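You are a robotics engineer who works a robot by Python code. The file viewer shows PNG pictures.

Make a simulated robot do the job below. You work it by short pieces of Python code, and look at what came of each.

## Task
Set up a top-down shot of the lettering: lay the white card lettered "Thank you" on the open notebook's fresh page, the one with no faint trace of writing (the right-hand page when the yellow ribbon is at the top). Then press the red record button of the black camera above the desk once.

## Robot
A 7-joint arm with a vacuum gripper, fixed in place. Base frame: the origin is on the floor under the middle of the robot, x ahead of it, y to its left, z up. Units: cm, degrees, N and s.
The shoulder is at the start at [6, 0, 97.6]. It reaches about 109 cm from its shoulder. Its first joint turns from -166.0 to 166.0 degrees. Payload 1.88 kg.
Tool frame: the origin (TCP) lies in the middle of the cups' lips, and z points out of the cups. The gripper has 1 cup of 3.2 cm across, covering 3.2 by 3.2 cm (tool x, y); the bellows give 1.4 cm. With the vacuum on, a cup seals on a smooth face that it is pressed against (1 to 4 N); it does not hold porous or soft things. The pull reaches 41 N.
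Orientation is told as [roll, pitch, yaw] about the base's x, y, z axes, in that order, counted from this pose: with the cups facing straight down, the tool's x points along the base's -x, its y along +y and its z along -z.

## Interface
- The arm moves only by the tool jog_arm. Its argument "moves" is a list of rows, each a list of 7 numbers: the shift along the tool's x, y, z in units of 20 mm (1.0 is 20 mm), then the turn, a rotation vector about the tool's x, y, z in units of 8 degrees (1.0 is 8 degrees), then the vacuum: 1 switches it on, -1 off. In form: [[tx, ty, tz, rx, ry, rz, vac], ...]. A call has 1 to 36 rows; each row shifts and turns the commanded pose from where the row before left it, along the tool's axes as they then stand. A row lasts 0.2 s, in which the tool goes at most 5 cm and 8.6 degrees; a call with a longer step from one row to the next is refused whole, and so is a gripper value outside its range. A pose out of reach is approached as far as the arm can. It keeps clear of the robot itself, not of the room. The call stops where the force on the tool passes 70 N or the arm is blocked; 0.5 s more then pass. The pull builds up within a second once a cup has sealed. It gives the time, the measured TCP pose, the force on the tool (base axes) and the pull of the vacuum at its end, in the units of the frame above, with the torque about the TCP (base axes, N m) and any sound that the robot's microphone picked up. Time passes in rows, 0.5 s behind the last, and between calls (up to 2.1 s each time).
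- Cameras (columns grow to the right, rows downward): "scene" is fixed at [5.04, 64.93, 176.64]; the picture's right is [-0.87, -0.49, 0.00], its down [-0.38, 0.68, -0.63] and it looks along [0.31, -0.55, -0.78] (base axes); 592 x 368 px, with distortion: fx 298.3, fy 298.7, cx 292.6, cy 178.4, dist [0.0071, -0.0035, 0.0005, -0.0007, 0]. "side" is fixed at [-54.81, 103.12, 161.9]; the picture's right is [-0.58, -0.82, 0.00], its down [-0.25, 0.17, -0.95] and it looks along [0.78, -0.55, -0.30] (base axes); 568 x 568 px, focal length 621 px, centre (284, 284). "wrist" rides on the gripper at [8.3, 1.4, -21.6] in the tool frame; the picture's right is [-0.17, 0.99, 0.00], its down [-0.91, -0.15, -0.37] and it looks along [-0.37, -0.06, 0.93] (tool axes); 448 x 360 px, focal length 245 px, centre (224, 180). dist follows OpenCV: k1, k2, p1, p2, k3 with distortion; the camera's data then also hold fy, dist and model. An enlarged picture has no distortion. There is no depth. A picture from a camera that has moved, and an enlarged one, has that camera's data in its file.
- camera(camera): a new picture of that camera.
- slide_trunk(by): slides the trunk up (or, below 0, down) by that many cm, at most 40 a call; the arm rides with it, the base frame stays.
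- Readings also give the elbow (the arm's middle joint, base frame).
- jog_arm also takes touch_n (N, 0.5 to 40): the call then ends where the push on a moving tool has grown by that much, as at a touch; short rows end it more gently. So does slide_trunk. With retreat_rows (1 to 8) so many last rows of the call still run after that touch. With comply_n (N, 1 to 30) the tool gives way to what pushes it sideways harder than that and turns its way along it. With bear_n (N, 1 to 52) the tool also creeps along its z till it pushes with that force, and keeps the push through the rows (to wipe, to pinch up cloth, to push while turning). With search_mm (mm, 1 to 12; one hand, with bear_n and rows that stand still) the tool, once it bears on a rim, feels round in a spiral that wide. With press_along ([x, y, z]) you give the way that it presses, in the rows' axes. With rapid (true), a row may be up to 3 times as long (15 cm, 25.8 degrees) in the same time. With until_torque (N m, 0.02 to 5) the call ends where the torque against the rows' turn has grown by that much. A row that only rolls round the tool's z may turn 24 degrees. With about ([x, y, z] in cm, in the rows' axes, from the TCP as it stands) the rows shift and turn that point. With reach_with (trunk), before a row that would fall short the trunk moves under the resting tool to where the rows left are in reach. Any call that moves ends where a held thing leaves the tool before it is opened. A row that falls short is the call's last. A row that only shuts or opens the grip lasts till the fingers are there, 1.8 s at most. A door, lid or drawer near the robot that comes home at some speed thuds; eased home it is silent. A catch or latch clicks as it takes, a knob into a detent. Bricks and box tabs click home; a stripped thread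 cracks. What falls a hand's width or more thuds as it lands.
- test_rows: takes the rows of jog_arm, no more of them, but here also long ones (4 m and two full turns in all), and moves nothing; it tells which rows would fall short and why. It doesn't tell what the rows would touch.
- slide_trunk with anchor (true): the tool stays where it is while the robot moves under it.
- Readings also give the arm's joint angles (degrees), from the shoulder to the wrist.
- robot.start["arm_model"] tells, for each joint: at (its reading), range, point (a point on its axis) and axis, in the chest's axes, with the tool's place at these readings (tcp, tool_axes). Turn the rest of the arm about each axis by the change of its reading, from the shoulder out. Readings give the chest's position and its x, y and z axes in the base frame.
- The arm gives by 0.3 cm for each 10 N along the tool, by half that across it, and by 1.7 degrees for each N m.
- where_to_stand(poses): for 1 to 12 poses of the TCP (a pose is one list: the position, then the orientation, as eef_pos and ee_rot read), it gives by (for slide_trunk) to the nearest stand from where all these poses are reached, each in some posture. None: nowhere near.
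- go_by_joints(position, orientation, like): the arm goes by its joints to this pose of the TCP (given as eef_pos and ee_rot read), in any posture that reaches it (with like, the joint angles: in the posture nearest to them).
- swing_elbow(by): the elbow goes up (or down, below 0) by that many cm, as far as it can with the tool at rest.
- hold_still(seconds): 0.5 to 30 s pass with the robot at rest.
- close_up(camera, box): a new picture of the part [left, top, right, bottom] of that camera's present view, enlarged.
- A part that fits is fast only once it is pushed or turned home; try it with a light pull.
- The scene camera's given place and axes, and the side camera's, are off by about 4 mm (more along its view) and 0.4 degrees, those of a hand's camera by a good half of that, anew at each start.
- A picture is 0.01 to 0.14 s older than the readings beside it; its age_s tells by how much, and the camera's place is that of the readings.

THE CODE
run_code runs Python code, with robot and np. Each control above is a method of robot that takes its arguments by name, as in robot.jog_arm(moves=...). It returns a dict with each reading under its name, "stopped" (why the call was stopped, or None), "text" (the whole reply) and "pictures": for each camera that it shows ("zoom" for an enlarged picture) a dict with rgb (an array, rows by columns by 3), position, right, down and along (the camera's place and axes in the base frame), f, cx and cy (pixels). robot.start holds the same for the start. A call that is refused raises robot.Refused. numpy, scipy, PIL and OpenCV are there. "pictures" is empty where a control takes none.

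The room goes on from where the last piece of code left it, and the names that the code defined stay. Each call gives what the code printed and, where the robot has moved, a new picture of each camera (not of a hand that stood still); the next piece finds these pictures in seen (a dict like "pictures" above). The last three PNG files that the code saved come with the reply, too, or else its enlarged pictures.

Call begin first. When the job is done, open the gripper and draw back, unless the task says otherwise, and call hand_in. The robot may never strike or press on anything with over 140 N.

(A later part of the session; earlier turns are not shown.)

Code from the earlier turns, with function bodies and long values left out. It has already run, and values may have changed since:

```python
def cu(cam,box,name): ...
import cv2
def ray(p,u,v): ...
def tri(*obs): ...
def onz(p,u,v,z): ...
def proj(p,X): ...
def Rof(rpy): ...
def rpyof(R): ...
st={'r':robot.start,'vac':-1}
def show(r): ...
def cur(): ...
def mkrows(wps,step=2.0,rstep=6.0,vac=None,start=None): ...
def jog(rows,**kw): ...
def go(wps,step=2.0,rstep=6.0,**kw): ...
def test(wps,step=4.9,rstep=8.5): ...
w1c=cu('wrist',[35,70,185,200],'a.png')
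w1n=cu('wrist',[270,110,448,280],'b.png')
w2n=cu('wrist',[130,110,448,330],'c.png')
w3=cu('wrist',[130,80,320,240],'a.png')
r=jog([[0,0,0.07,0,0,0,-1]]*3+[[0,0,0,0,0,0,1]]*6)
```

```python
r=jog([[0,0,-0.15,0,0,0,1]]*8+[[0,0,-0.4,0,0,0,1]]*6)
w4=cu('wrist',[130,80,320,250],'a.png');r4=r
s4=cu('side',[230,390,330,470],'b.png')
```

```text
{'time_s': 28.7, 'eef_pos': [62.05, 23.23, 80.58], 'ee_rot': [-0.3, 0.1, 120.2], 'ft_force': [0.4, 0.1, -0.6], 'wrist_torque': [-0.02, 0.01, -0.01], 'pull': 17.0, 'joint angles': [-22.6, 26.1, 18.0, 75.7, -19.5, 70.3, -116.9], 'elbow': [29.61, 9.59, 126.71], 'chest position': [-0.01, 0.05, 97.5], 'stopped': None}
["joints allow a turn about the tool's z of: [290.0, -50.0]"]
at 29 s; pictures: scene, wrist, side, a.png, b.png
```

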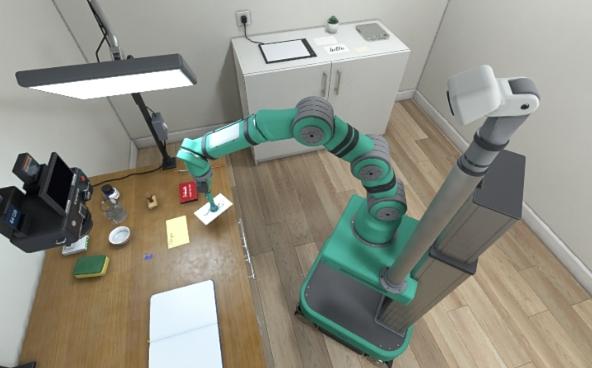

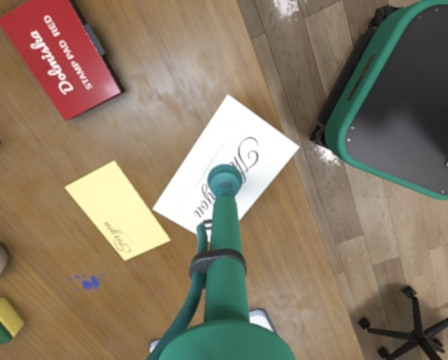

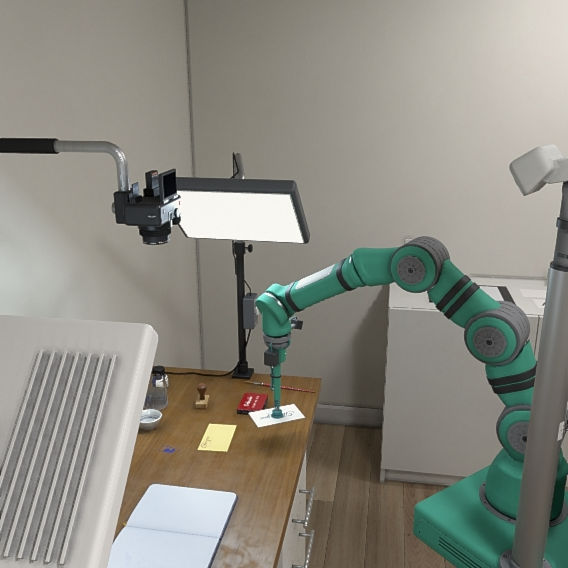

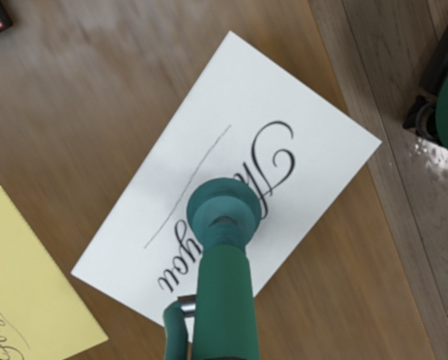

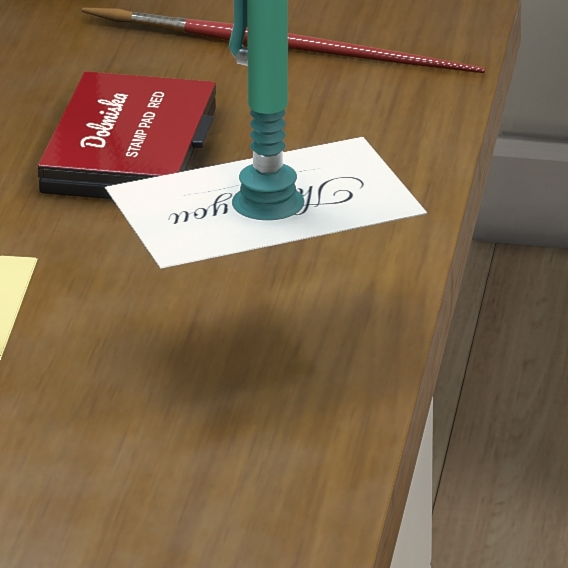

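```python
p,R=cur()
def intool(pic,uv,p,R,zt):
    o,d=ray(pic,*uv);o=R.T@(o-p);d=R.T@d
    return o+d*(zt-o[2])/d[2]
for zt in (-0.9,-0.6,-0.3,0):
    P=np.array([intool(w4,uv,p,R,zt) for uv in [(382,142),(230,31),(71,273)]])
    dv=P[2]-P[1]
    print(zt,P.round(2).tolist(),(P[0]+P[2])/2,np.linalg.norm(P-np.roll(P,-1,0),axis=1),np.degrees(np.arctan2(dv[1],dv[0])))
r=go([([56,40,81],[0,0,60]),([50.2,55.8,80],[0,0,-2])],step=1.5,rstep=5)
w5=cu('wrist',[100,40,350,280],'a.png');r5=r
```

```text
-0.9 [[1.92, 6.89, -0.9], [7.19, 1.45, -0.9], [-1.83, -7.31, -0.9]] [ 0.04 -0.21 -0.9 ] [ 7.57 12.57 14.68] -135.82800443447897
-0.6 [[1.83, 6.97, -0.6], [7.17, 1.46, -0.6], [-1.97, -7.43, -0.6]] [-0.07 -0.23 -0.6 ] [ 7.68 12.75 14.9 ] -135.82800443447897
-0.3 [[1.74, 7.05, -0.3], [7.16, 1.46, -0.3], [-2.12, -7.55, -0.3]] [-0.19 -0.25 -0.3 ] [ 7.79 12.93 15.11] -135.82800443447897
0 [[1.64, 7.13, 0.0], [7.14, 1.46, 0.0], [-2.26, -7.68, 0.0]] [-0.31 -0.27  0.  ] [ 7.9  13.12 15.32] -135.82800443447897
{'time_s': 34.9, 'eef_pos': [50.38, 56.05, 80.02], 'ee_rot': [0.0, 0.1, -2.1], 'ft_force': [-0.3, 0.8, 0.2], 'wrist_torque': [0.01, 0.0, 0.05], 'pull': 16.4, 'joint angles': [-51.5, 47.1, 12.2, 47.2, -25.5, 87.4, 28.1], 'elbow': [27.09, 26.19, 117.79], 'chest position': [-0.02, 0.09, 97.5], 'stopped': None}
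["joints allow a turn about the tool's z of: [140.0, -200.0]"]
at 35 s; pictures: scene, wrist, side, a.png
```

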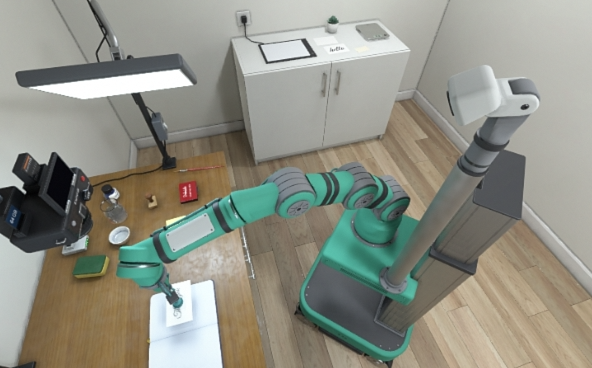

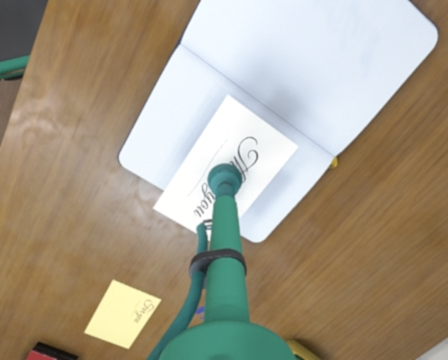

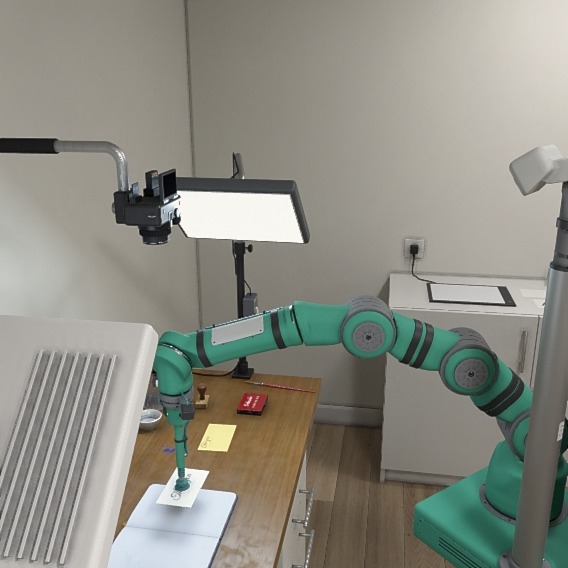

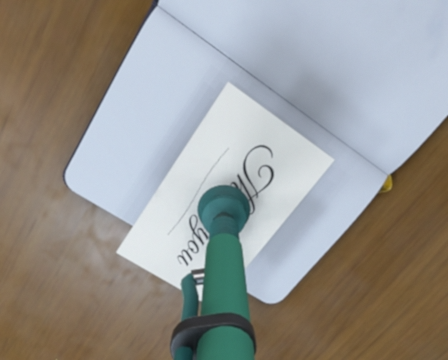

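```python
sb=tri((w1n,386,40),(w2n,202,31),(w5,159,7));stp=tri((w1n,349,313),(w2n,215,222),(w5,388,175))
print(sb,stp)
u=stp[0]-sb[0];u[2]=0;u/=np.linalg.norm(u);rt=np.array([u[1],-u[0],0]);print('up angle',np.degrees(np.arctan2(u[1],u[0])))
O=sb[0]
def pg(X): return np.array([(X-O)@rt,(X-O)@u,X[2]])
for z in (75,75.4,75.8):
    print(z,'w5',[pg(onz(w5,*uv,z)).round(2).tolist() for uv in [(80,195),(125,220),(255,299)]],
      'w1n',[pg(onz(w1n,*uv,z)).round(2).tolist() for uv in [(147,100),(151,200),(153,315)]])
p,R=cur()
C=np.array([p+R@intool(w5,uv,p,R,-0.7) for uv in [(334,159),(229,83),(116,252)]])
print(np.array([pg(c) for c in C]),pg(p))
```

```text
(array([38.03, 54.3 , 74.71]), [0.02, 0.16, 0.16]) (array([52.45, 68.21, 75.  ]), [0.01, 0.03, 0.03])
up angle 43.985328437232
75 w5 [[14.53, 1.63, 75.0], [14.42, 5.5, 75.0], [14.64, 18.37, 75.0]] w1n [[14.25, 1.57, 75.0], [14.15, 8.55, 75.0], [14.21, 18.07, 75.0]]
75.4 w5 [[14.32, 1.69, 75.4], [14.22, 5.49, 75.4], [14.43, 18.17, 75.4]] w1n [[14.37, 1.43, 75.4], [14.28, 8.32, 75.4], [14.33, 17.72, 75.4]]
75.8 w5 [[14.11, 1.75, 75.8], [14.01, 5.49, 75.8], [14.22, 17.97, 75.8]] w1n [[14.49, 1.29, 75.8], [14.4, 8.1, 75.8], [14.45, 17.37, 75.8]]
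[[ 1.2  13.61 80.72]
 [ 1.21  6.21 80.73]
 [13.74  6.07 80.72]] [ 7.32 10.1  80.02]
at 35 s; pictures: none, as the robot has not moved
```

```python
p,R=cur()
tgt=p-0.27*rt;tgt[2]=76.3
r=go([(tgt,None)],step=0.5)
w6=cu('wrist',[100,50,350,280],'a.png')
p,R=cur()
print(np.array([pg(p+R@intool(w5,uv,np.array(r5['eef_pos']),Rof(r5['ee_rot']),-0.7)) for uv in [(334,159),(229,83),(116,252)]]),pg(p))
s6=cu('side',[110,450,250,568],'b.png')
```

```text
{'time_s': 36.9, 'eef_pos': [50.22, 56.12, 76.15], 'ee_rot': [0.0, 0.1, -2.1], 'ft_force': [0.9, -0.5, -0.2], 'wrist_torque': [0.0, 0.02, 0.03], 'pull': 17.6, 'joint angles': [-51.7, 48.2, 14.3, 47.7, -23.7, 82.7, 29.9], 'elbow': [27.39, 26.79, 116.52], 'chest position': [-0.02, 0.09, 97.5], 'stopped': None}
["joints allow a turn about the tool's z of: [140.0, -200.0]"]
[[ 1.04 13.54 76.85]
 [ 1.05  6.14 76.86]
 [13.58  6.   76.85]] [ 7.16 10.03 76.15]
at 37 s; pictures: scene, wrist, side, a.png, b.png
```

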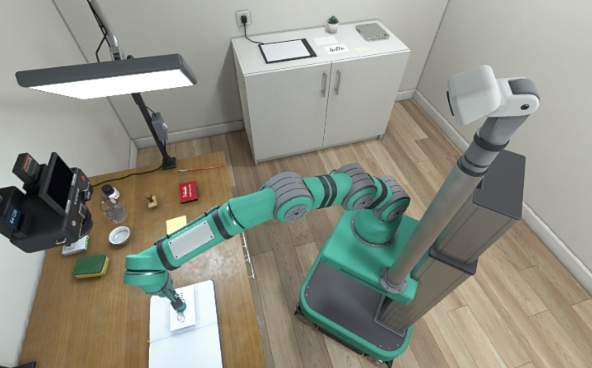

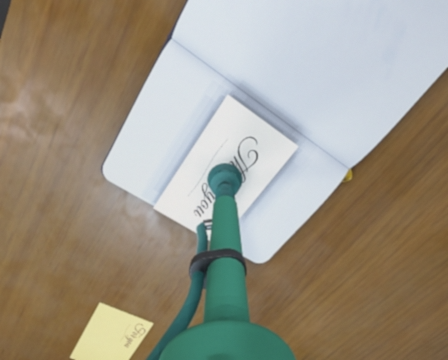

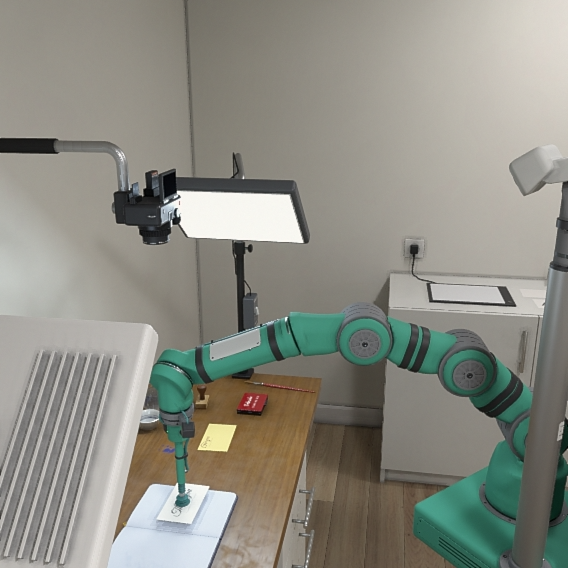

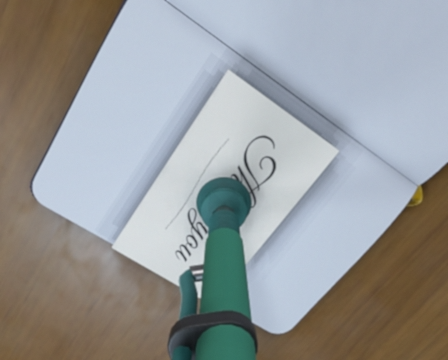

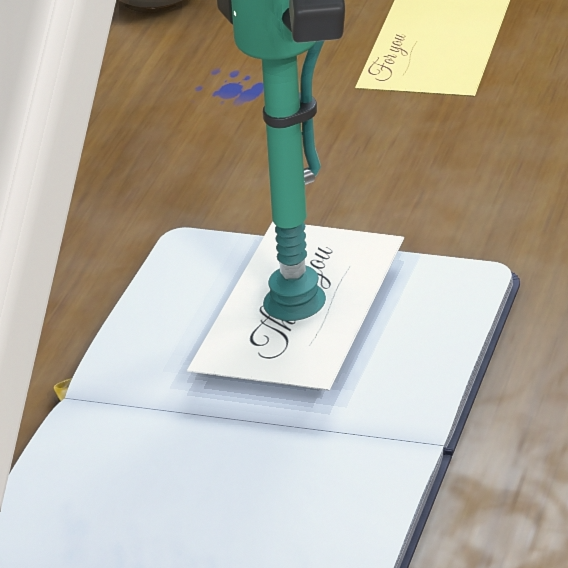

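```python
p,R=cur()
t1=p-0.12*rt;t1[2]=75.6;t2=t1.copy();t2[2]=74.2
r=go([(t1,None),(t2,None)],step=0.1,touch_n=2.0)
r=robot.hold_still(seconds=1.0);st['r']=r;show(r)
w7=cu('wrist',[100,50,350,280],'a.png')
s7=cu('side',[110,450,250,568],'b.png')
```

```text
{'time_s': 40.7, 'eef_pos': [50.38, 56.14, 74.85], 'ee_rot': [0.0, 0.1, -2.1], 'ft_force': [-0.8, 0.1, 0.0], 'wrist_torque': [-0.06, 0.01, 0.0], 'pull': 17.3, 'joint angles': [-51.7, 48.8, 15.0, 47.7, -23.1, 81.1, 30.6], 'elbow': [27.55, 27.01, 115.94], 'chest position': [-0.03, 0.09, 97.5], 'stopped': "stopped in row 16: the force on the tool changed by as much as was asked; the commanded pose now lies on the row's line, as far along as the tool got"}
["joints allow a turn about the tool's z of: [140.0, -200.0]", "stopped in row 16: the force on the tool changed by as much as was asked; the commanded pose now lies on the row's line, as far along as the tool got"]
{'time_s': 41.7, 'eef_pos': [50.37, 56.14, 74.86], 'ee_rot': [0.0, 0.1, -2.1], 'ft_force': [-1.1, -0.5, 0.6], 'wrist_torque': [-0.02, 0.01, 0.01], 'pull': 17.6, 'joint angles': [-51.7, 48.8, 15.0, 47.7, -23.1, 81.1, 30.6], 'elbow': [27.55, 27.01, 115.94], 'chest position': [-0.03, 0.09, 97.5], 'stopped': None}
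['mean force: [-0.44, 0.27, 0.68]']
at 42 s; pictures: scene, wrist, side, a.png, b.png
```

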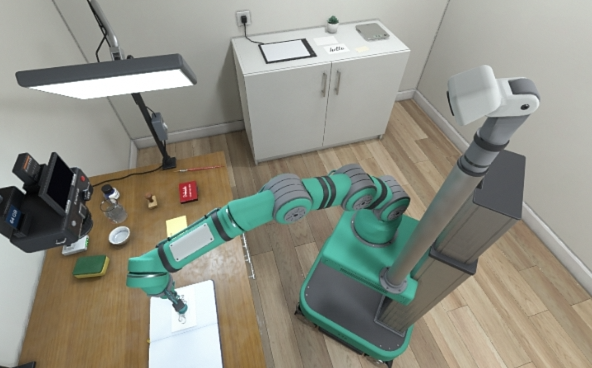

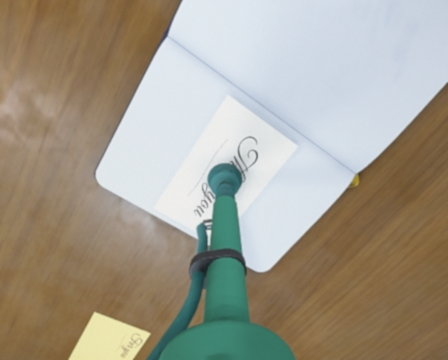

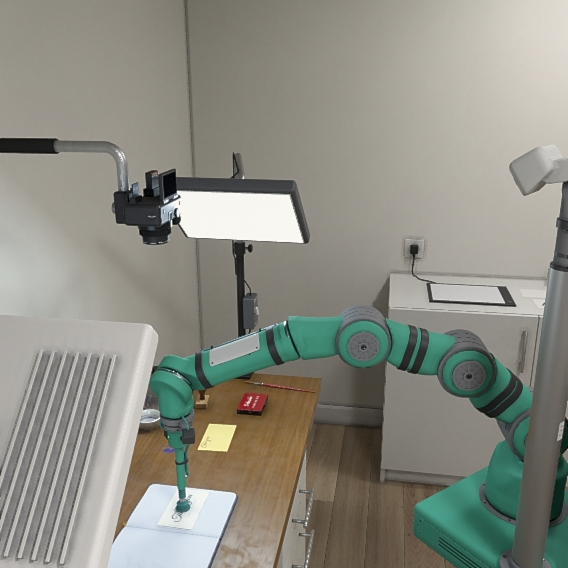

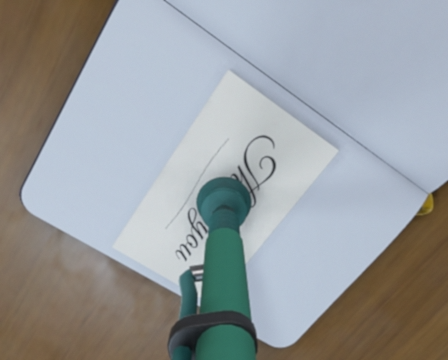

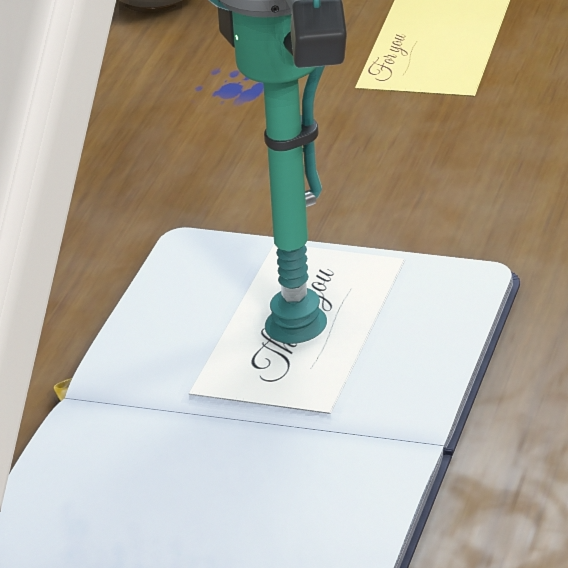

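```python
st['vac']=-1
r=jog([[0,0,0,0,0,0,-1]]*8)
r=jog([[0,0,-0.1,0,0,0,-1]]*10+[[0,0,-0.5,0,0,0,-1]]*6)
s8=cu('side',[110,450,250,568],'b.png')
```

```text
{'time_s': 44.2, 'eef_pos': [50.37, 56.18, 74.84], 'ee_rot': [-0.1, 0.1, -2.1], 'ft_force': [-0.1, -0.5, 1.2], 'wrist_torque': [0.0, -0.01, -0.02], 'pull': 0.1, 'joint angles': [-51.7, 48.7, 15.0, 47.8, -23.1, 81.2, 30.6], 'elbow': [27.32, 26.77, 115.68], 'chest position': [0.06, 0.13, 97.48], 'stopped': None}
['mean force: [-0.03, -0.04, 0.87]', "joints allow a turn about the tool's z of: [140.0, -200.0]"]
{'time_s': 47.8, 'eef_pos': [50.11, 56.3, 82.83], 'ee_rot': [-0.1, 0.1, -2.1], 'ft_force': [0.2, -0.1, -0.1], 'wrist_torque': [0.05, -0.01, 0.0], 'pull': 0.1, 'joint angles': [-51.8, 47.0, 10.1, 46.1, -27.2, 91.8, 26.6], 'elbow': [26.55, 26.29, 118.28], 'chest position': [0.06, 0.13, 97.48], 'stopped': None}
["joints allow a turn about the tool's z of: [150.0, -200.0]"]
at 48 s; pictures: scene, wrist, side, b.png
```

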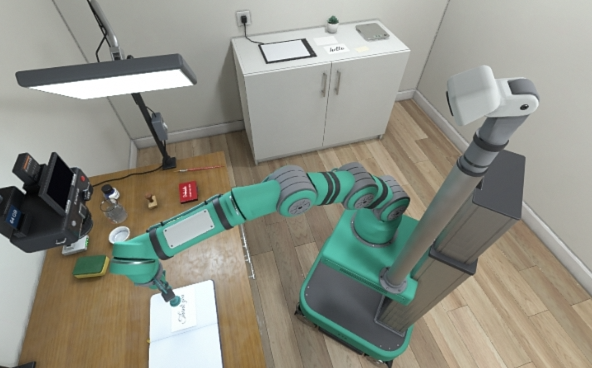

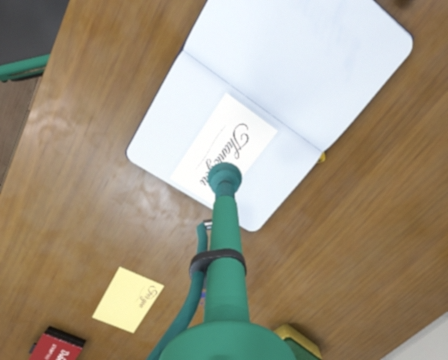

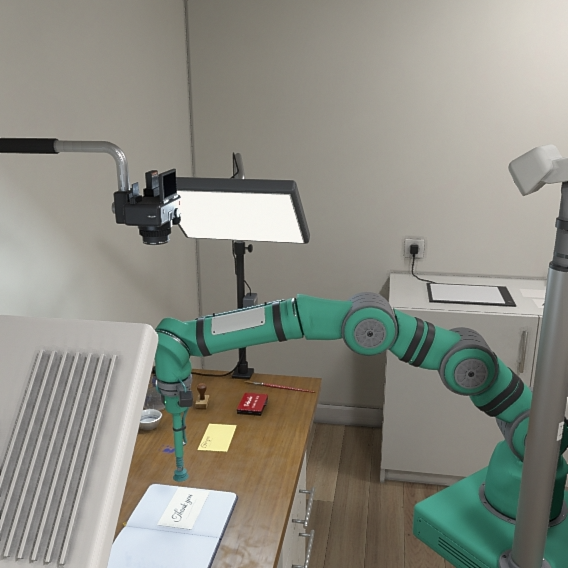

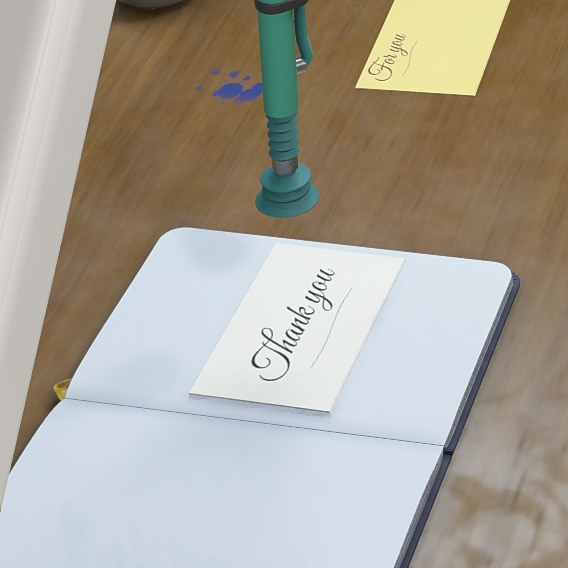

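```python
B=np.array([45.1,55.4,142.6]);ua=np.array([np.cos(np.radians(44)),np.sin(np.radians(44)),0])
Rp=Rof([0,-90,44]);print(Rp)
print(B-16*ua)
test([([34,34,87],[0,0,44]),(B-16*ua,Rp),(B+1*ua,None)])
```

```text
[[-0.   -0.69  0.72]
 [-0.    0.72  0.69]
 [-1.    0.   -0.  ]]
[ 33.59  44.29 142.6 ]
22 every row is in reach
at 48 s; pictures: scene, wrist, side
```

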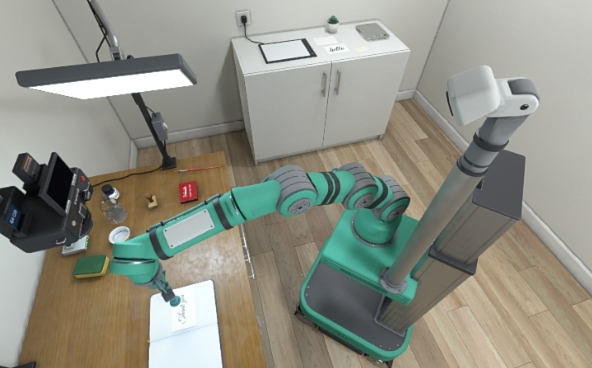

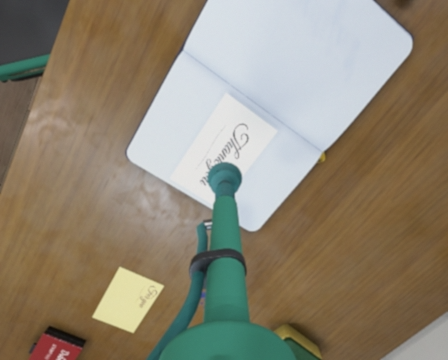

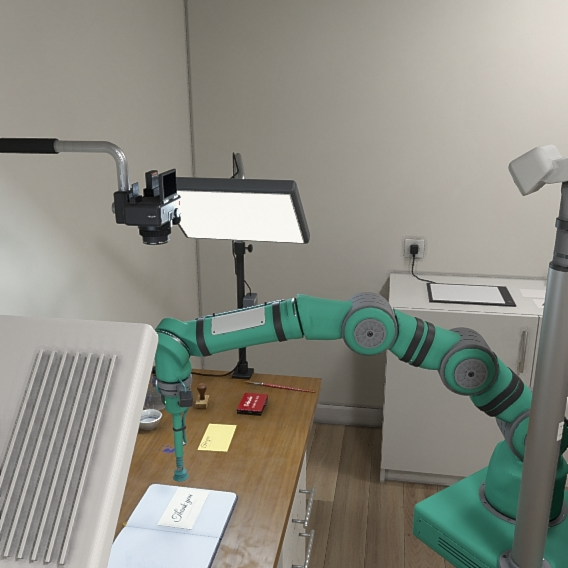

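```python
r=go([([34,34,87],[0,0,44])],step=2.0)
r=go([([33.8,39,115],[0,-45,44])],step=2.0,rstep=4)
```

```text
{'time_s': 51.2, 'eef_pos': [33.77, 33.75, 87.14], 'ee_rot': [0.0, -0.1, 43.9], 'ft_force': [0.4, 0.4, 0.8], 'wrist_torque': [0.0, -0.01, -0.01], 'pull': 0.0, 'joint angles': [-50.4, -5.2, 26.4, 100.3, -18.9, 68.7, -12.4], 'elbow': [11.71, 7.08, 134.35], 'chest position': [0.02, 0.08, 97.48], 'stopped': None}
["joints allow a turn about the tool's z of: [180.0, -160.0]"]
{'time_s': 55.1, 'eef_pos': [34.01, 38.98, 114.93], 'ee_rot': [0.0, -44.7, 43.8], 'ft_force': [0.4, -0.2, -1.1], 'wrist_torque': [0.0, -0.03, 0.01], 'pull': 0.0, 'joint angles': [-62.6, -32.3, 19.4, 105.6, -32.5, 53.3, 12.6], 'elbow': [0.95, -9.8, 134.75], 'chest position': [-0.11, -0.01, 97.49], 'stopped': None}
["joints allow a turn about the tool's z of: [160.0, -180.0]"]
at 55 s; pictures: scene, wrist, side
```

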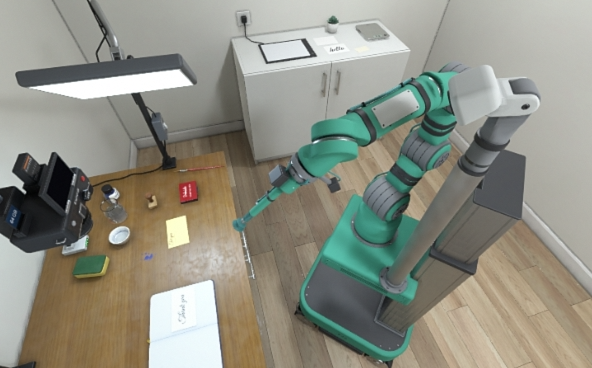

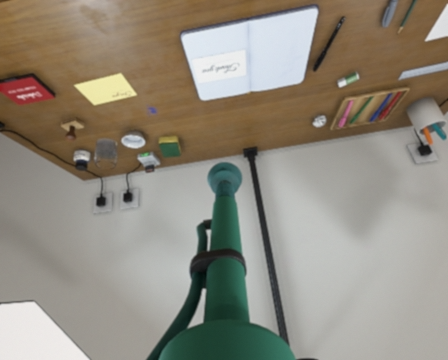

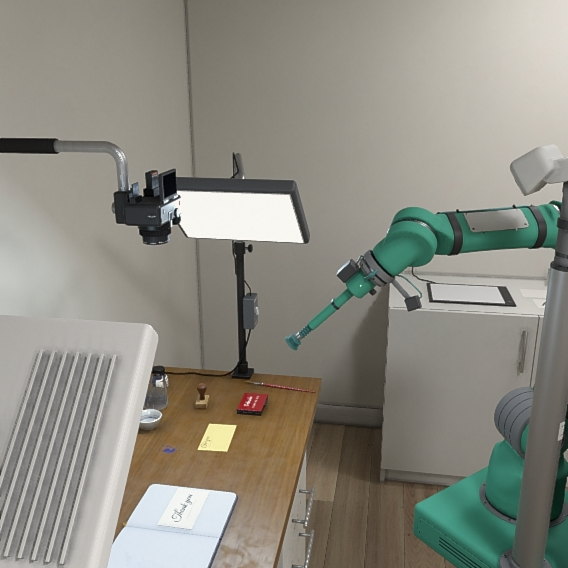

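```python
ra=np.array([ua[1],-ua[0],0]);ez=np.array([0,0,1.])
r=go([(B-14*ua+2*ez,Rp)],step=2.0,rstep=4)
WA=robot.camera(camera='wrist')['pictures']['wrist']
c=proj(WA,B);print(c)
wa=cu('wrist',[int(c[0]-60),int(c[1]-60),int(c[0]+110),int(c[1]+70)],'a.png')
```

```text
{'time_s': 58.8, 'eef_pos': [34.94, 46.03, 144.37], 'ee_rot': [106.8, -89.9, -62.6], 'ft_force': [-0.6, -0.6, -0.5], 'wrist_torque': [0.04, -0.02, -0.01], 'pull': 0.1, 'joint angles': [-73.9, -36.1, 25.8, 90.2, -82.1, 36.1, 61.0], 'elbow': [2.74, -10.67, 133.62], 'chest position': [-0.11, -0.02, 97.49], 'stopped': None}
["joints allow a turn about the tool's z of: [140.0, -240.0]"]
[219.47 131.51]
at 59 s; pictures: scene, wrist, side, a.png
```

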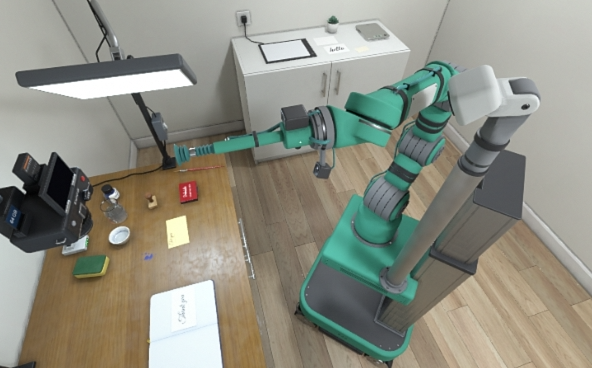

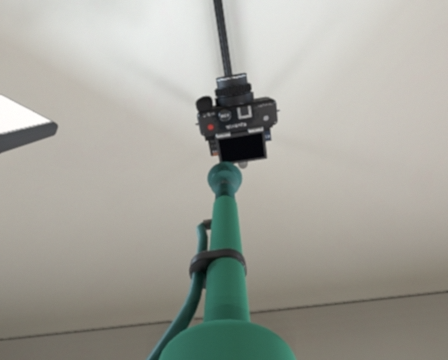

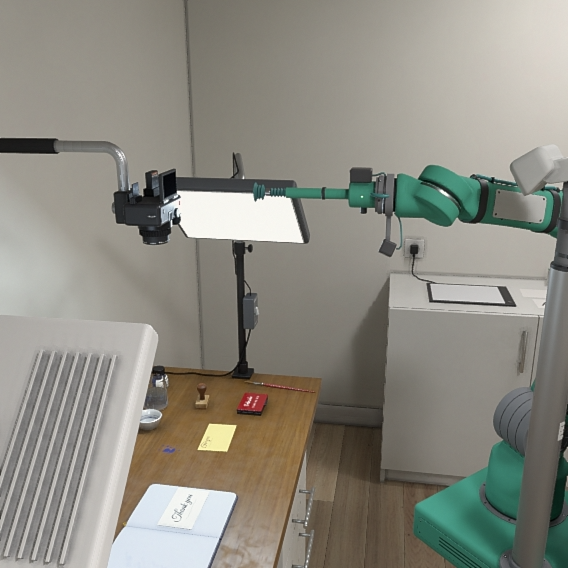

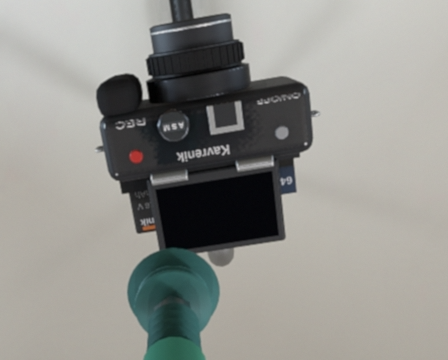

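```python
B0=np.array([45.6,54.6,142.3])
def look(name,half=(55,45)):
    W=robot.camera(camera='wrist')['pictures']['wrist']
    c=proj(W,B0-2.5*ra)
    return cu('wrist',[int(c[0]-half[0]),int(c[1]-half[1]),int(c[0]+half[0]),int(c[1]+half[1])],name)
r=go([(B0-6*ua+9*ra+5*ez,Rp)],step=1.5)
v1=look('a.png')
r=go([(B0-9*ua-10*ra+6*ez,Rp)],step=1.5)
v2=look('b.png')
r=go([(B0-7*ua+0*ra+6*ez,Rp)],step=1.5)
v3=look('c.png')
```

```text
{'time_s': 61.0, 'eef_pos': [47.54, 43.79, 147.78], 'ee_rot': [119.3, -90.0, -74.9], 'ft_force': [0.0, -0.3, -0.1], 'wrist_torque': [0.01, 0.01, 0.01], 'pull': 0.1, 'joint angles': [-48.5, -19.8, 7.8, 90.9, -24.4, 13.7, 17.3], 'elbow': [1.46, -5.34, 136.25], 'chest position': [-0.1, -0.01, 97.49], 'stopped': None}
["joints allow a turn about the tool's z of: [160.0, -190.0]"]
{'time_s': 64.2, 'eef_pos': [32.37, 55.66, 148.08], 'ee_rot': [-144.7, -89.9, -171.5], 'ft_force': [0.4, -0.1, -0.1], 'wrist_torque': [0.04, -0.02, 0.03], 'pull': 0.0, 'joint angles': [-82.8, -19.3, 21.6, 75.2, -87.6, 47.4, 58.4], 'elbow': [5.86, -1.99, 135.67], 'chest position': [-0.11, 0.01, 97.49], 'stopped': None}
["joints allow a turn about the tool's z of: [120.0, -230.0]"]
{'time_s': 66.0, 'eef_pos': [40.51, 49.74, 148.24], 'ee_rot': [-147.8, -90.0, -168.4], 'ft_force': [0.1, 0.4, 0.3], 'wrist_torque': [0.04, -0.04, -0.03], 'pull': 0.0, 'joint angles': [-66.2, -23.4, 19.5, 81.0, -69.1, 29.7, 51.4], 'elbow': [4.13, -4.88, 135.73], 'chest position': [-0.11, 0.0, 97.49], 'stopped': None}
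["joints allow a turn about the tool's z of: [150.0, -220.0]"]
at 66 s; pictures: scene, wrist, side, a.png, b.png, c.png
```

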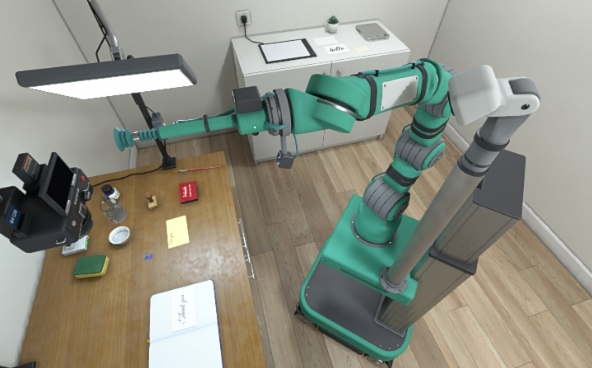

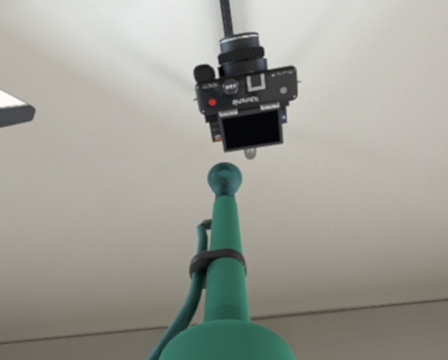

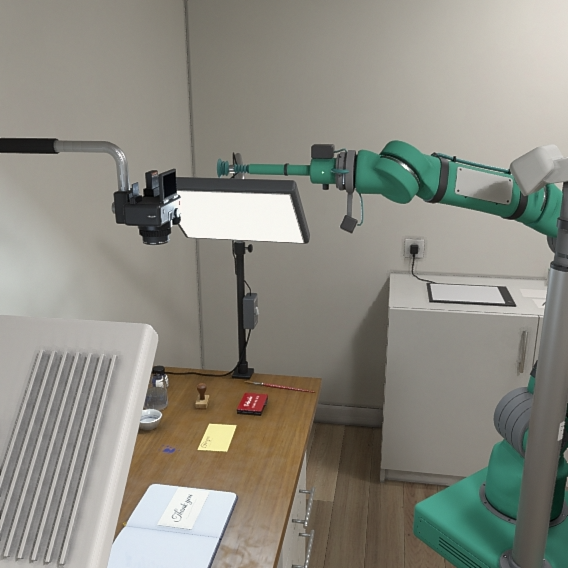

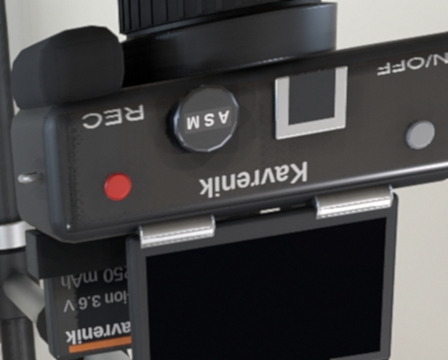

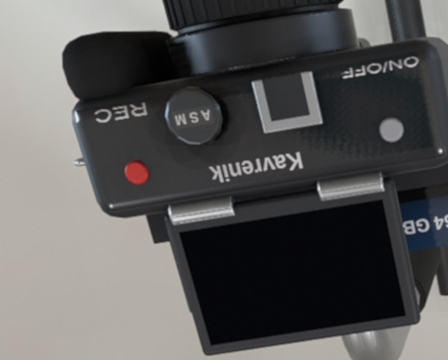

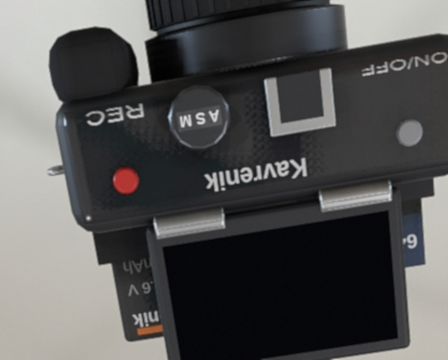

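```python
def redc(p):
    im=p['rgb'].astype(int);m=((im[...,0]-im[...,1]>70)&(im[...,0]-im[...,2]>70)&(np.abs(im[...,1]-im[...,2])<25)).astype('uint8')
    n,l,s,c=cv2.connectedComponentsWithStats(m);i=1+np.argmax(s[1:,4]);return c[i]+0.5,s[i]
for v in (wa,v1,v2,v3):print(redc(v),v['f'])
Bq=tri((v1,119,187),(v2,135.5,173.5),(v3,125.5,181),(wa,136,157));print('red',Bq)
Bb=Bq[0]
def loc(X): return np.array([(X-Bb)@ra,(X-Bb)@ua,(X-Bb)[2]])
for nm,o in dict(grey=((v1,422,135),(v2,391,130),(v3,410,133)),dial=((v1,208,121),(v2,192,117),(v3,199,118)),
  hingeR=((v1,141,238),(v2,170,215),(v3,156,229)),REC=((v1,114,118),(v2,121,113),(v3,115,115)),K=((v1,305,162),(v2,300,153),(v3,305,158)),
  k=((v1,202,197),(v2,212,181),(v3,208,190)),onoff=((v1,378,69),(v2,343,74),(v3,362,72))).items():
    X,e=tri(*o);print(nm,X,e,loc(X))
print('fixed cams red',loc(np.array([45.08,55.36,142.6])))
d=np.linalg.norm(Bb-v3['position']);print('button dia',26/v3['f']*d,'dial dia',62/v3['f']*d)
```

```text
(array([136.18, 156.83]), array([130, 151,  12,  12, 119], dtype=int32)) 644.6
(array([117.68, 186.75]), array([105, 174,  26,  26, 538], dtype=int32)) 978.4
(array([136.92, 172.86]), array([126, 162,  22,  22, 390], dtype=int32)) 978.4
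(array([125.95, 180.84]), array([114, 168,  24,  26, 492], dtype=int32)) 978.4
red (array([ 46.08,  54.7 , 141.83]), [0.18, 0.16, 0.03, 0.02])
grey [ 40.45  60.4  141.86] [0.19, 0.17, 0.04] [-8.01 -0.1   0.04]
dial [ 44.21  56.08 140.52] [0.21, 0.18, 0.03] [-2.29 -0.39 -1.31]
hingeR [ 45.84  55.29 143.28] [0.2, 0.19, 0.01] [-0.59  0.24  1.46]
REC [ 46.21  54.85 140.07] [0.19, 0.18, 0.02] [-0.02  0.2  -1.76]
K [ 42.71  58.51 142.07] [0.17, 0.15, 0.03] [-5.08  0.22  0.24]
k [ 44.56  56.35 142.46] [0.2, 0.18, 0.02] [-2.24  0.05  0.63]
onoff [ 41.39  59.75 140.07] [0.16, 0.17, 0.05] [-6.89  0.12 -1.75]
fixed cams red [-1.17 -0.27  0.77]
button dia 0.7705586548827104 dial dia 1.8374860231818477
at 66 s; pictures: none, as the robot has not moved
```

```python
aim=Bb+0.9*ra
r=go([(aim-7*ua,Rp),(aim-2.0*ua,Rp)],step=1.0)
p,R=cur();print(loc(p),R[:,2])
q1=cu('wrist',[180,120,290,210],'a.png')
q2=cu('scene',[50,150,150,215],'b.png')
q3=cu('side',[150,175,230,240],'c.png')
print(proj(q1,p),proj(q1,Bb),proj(q2,p),proj(q2,Bb),proj(q3,p),proj(q3,Bb))
```

```text
{'time_s': 68.9, 'eef_pos': [45.3, 52.69, 141.78], 'ee_rot': [-162.2, -89.9, -154.1], 'ft_force': [-0.3, 0.2, -0.6], 'wrist_torque': [0.0, 0.0, -0.02], 'pull': 0.1, 'joint angles': [-61.1, -24.4, 30.9, 78.9, -81.2, 20.7, 70.1], 'elbow': [5.07, -1.53, 134.7], 'chest position': [-0.1, 0.01, 97.49], 'stopped': None}
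["joints allow a turn about the tool's z of: [150.0, -250.0]"]
[ 0.9  -1.96 -0.05] [0.72 0.69 0.  ]
[184.54 223.03] [219.81 191.44] [311.1  110.23] [226.03 148.68] [289.68 267.12] [203.64 269.05]
at 69 s; pictures: scene, wrist, side, a.png, b.png, c.png
```

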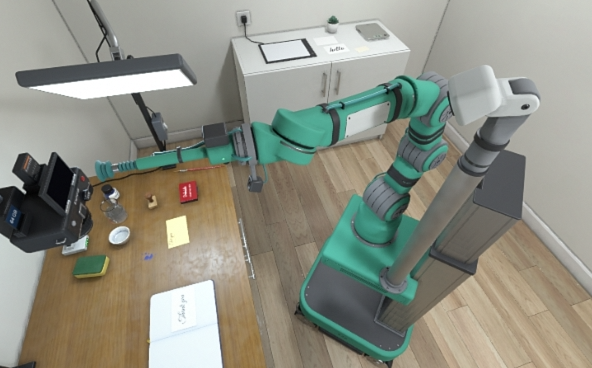

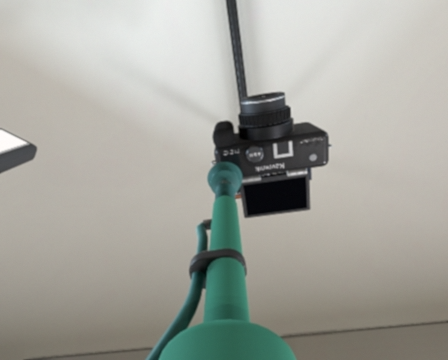

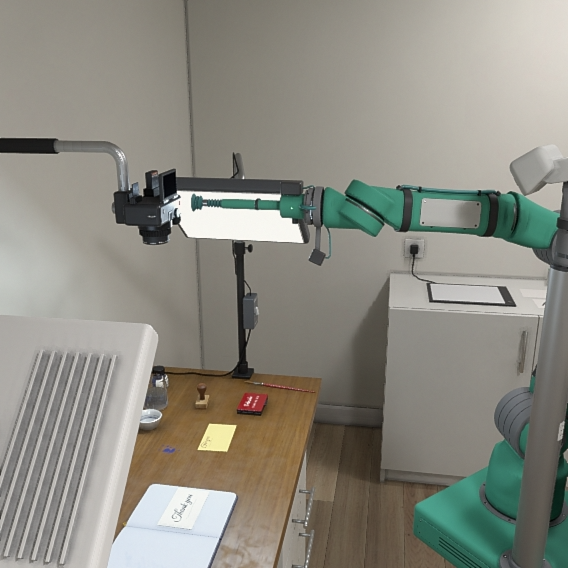

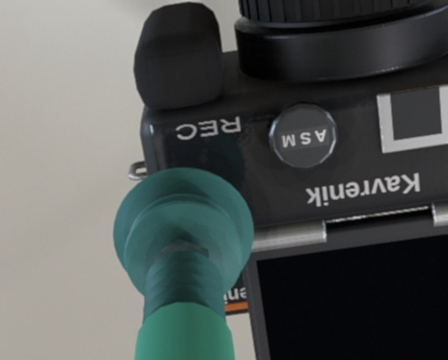

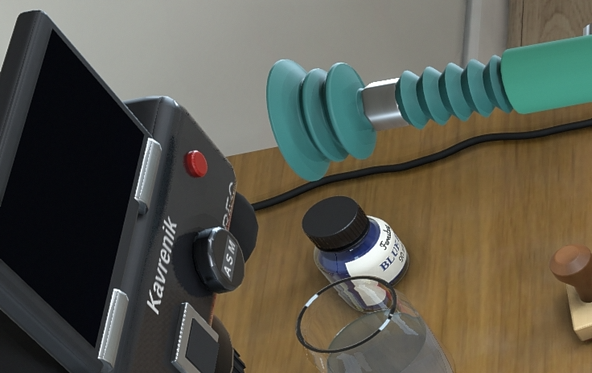

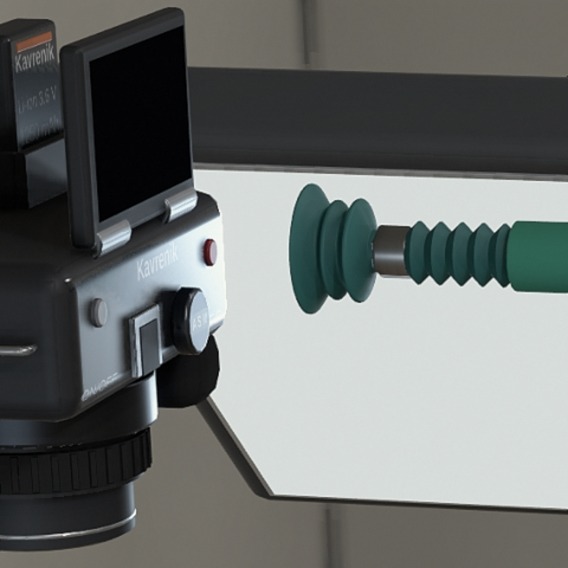

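```python
cupX=tri((q2,299,120),(q3,311,248.5));btn=tri((q2,198,163),(q3,212,252));dl=tri((q2,227,261),(q3,199,323))
print(cupX,btn,dl)
for nm,X in (('cup',cupX[0]),('dial',dl[0])):
    d=X-btn[0];print(nm,d@ra,d@ua,d[2])
r=robot.hold_still(seconds=1.5);st['r']=r;show(r)
```

```text
(array([ 44.1 ,  53.07, 142.57]), [0.37, 0.37]) (array([ 45.1 ,  55.31, 142.58]), [0.37, 0.37]) (array([ 43.23,  56.68, 141.25]), [0.4, 0.4])
cup 0.9148248464122501 -2.2732777654407617 -0.016441895713910526
dial -2.2780654037482293 -0.38835855389957785 -1.3381780163131225
{'time_s': 70.4, 'eef_pos': [45.28, 52.7, 141.77], 'ee_rot': [-152.2, -89.9, -164.0], 'ft_force': [0.4, 0.1, -0.6], 'wrist_torque': [0.02, -0.02, -0.02], 'pull': 0.0, 'joint angles': [-61.1, -24.4, 31.0, 78.9, -81.3, 20.7, 70.1], 'elbow': [5.07, -1.53, 134.7], 'chest position': [-0.1, 0.01, 97.49], 'stopped': None}
['mean force: [0.0, 0.16, -0.02]']
at 70 s; pictures: scene, wrist, side
```

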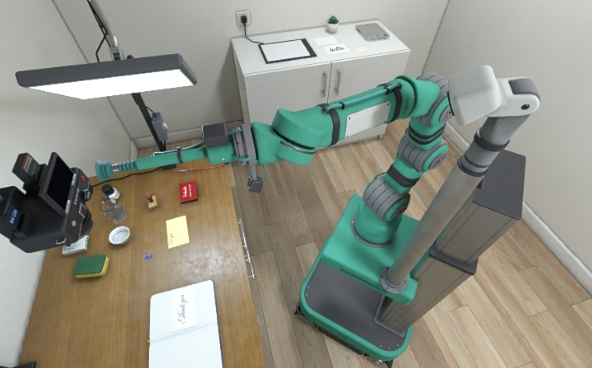

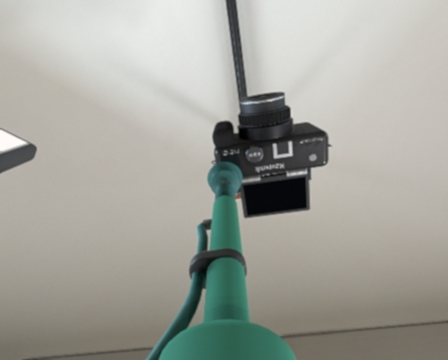

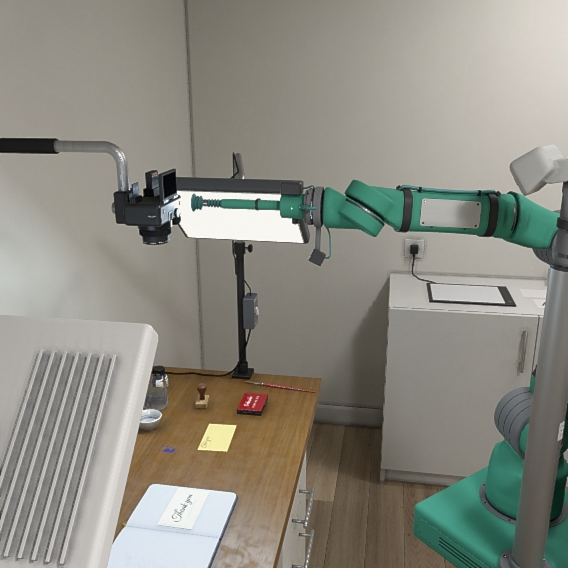

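```python
r=jog([[0,0,0.15,0,0,0,-1]]*6,touch_n=4)
p,R=cur();print(loc(p))
q2=cu('scene',[50,150,150,215],'b.png')
q3=cu('side',[150,175,230,240],'c.png')
```

```text
{'time_s': 72.7, 'eef_pos': [46.72, 53.87, 141.82], 'ee_rot': [-145.1, -89.9, -171.2], 'ft_force': [0.3, -0.8, 0.2], 'wrist_torque': [-0.04, -0.01, 0.0], 'pull': 0.0, 'joint angles': [-60.4, -21.4, 30.4, 76.5, -80.5, 19.9, 69.8], 'elbow': [5.71, -0.24, 134.92], 'chest position': [-0.09, 0.01, 97.49], 'stopped': None}
["joints allow a turn about the tool's z of: [150.0, -250.0]"]
[ 1.04 -0.12 -0.01]
at 73 s; pictures: scene, wrist, side, b.png, c.png
```

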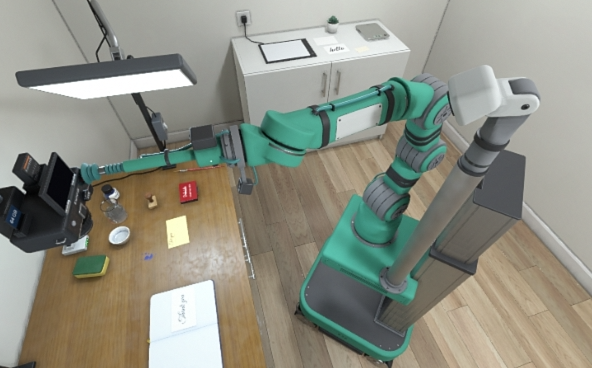

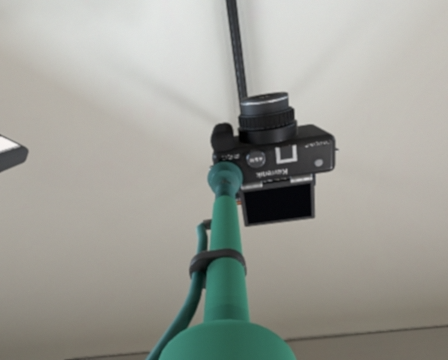

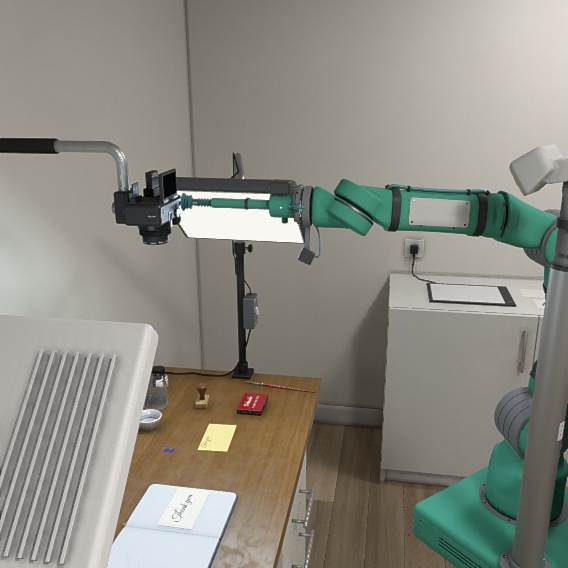

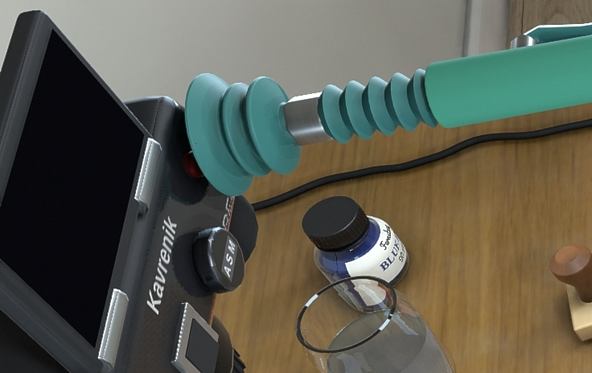

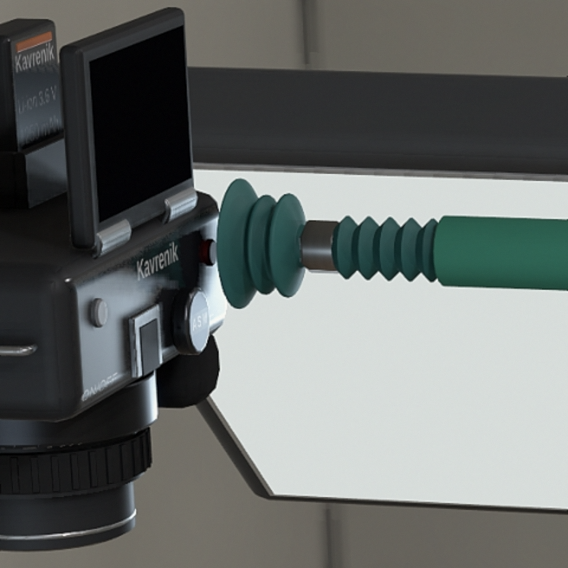

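```python
r=jog([[0,0.035,0.05,0,0,0,-1]]*2+[[0,0,0.05,0,0,0,-1]]*24,touch_n=5)
p,R=cur();print(loc(p));print(r['text'])
q2=cu('scene',[50,150,150,215],'b.png')
q3=cu('side',[130,160,230,250],'c.png')
```

```text
{'time_s': 77.5, 'eef_pos': [47.62, 55.18, 141.85], 'ee_rot': [-174.9, -89.8, -141.4], 'ft_force': [-2.9, -3.0, -1.3], 'wrist_torque': [-0.01, -0.03, -0.04], 'pull': 0.0, 'joint angles': [-59.9, -19.1, 30.7, 74.0, -80.6, 19.2, 70.3], 'elbow': [6.63, 1.42, 135.32], 'chest position': [-0.13, -0.01, 97.49], 'stopped': "stopped in row 22: the force on the tool changed by as much as was asked; the commanded pose now lies on the row's line, as far along as the tool got"}
["joints allow a turn about the tool's z of: [150.0, -250.0]", "stopped in row 22: the force on the tool changed by as much as was asked; the commanded pose now lies on the row's line, as far along as the tool got"]
[0.72 1.44 0.02]
time_s: 77.5
eef_pos: [47.62, 55.18, 141.85]
ee_rot: [-174.9, -89.8, -141.4]
ft_force: [-2.9, -3.0, -1.3]
wrist_torque: [-0.01, -0.03, -0.04]
pull: 0.0
joint angles: [-59.9, -19.1, 30.7, 74.0, -80.6, 19.2, 70.3]
elbow: [6.63, 1.42, 135.32]
joints allow a turn about the tool's z of: [150.0, -250.0]
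trunk travel left (down, up): [-41.9, 17.1]
chest position: [-0.13, -0.01, 97.49]
chest axes: [[1.0, 0.0, 0.0005], [0.0, 1.0, -0.0005], [-0.0005, 0.0005, 1.0]]
stopped in row 22: the force on the tool changed by as much as was asked; the commanded pose now lies on the row's line, as far along as the tool got
at 78 s; pictures: scene, wrist, side, b.png, c.png
```

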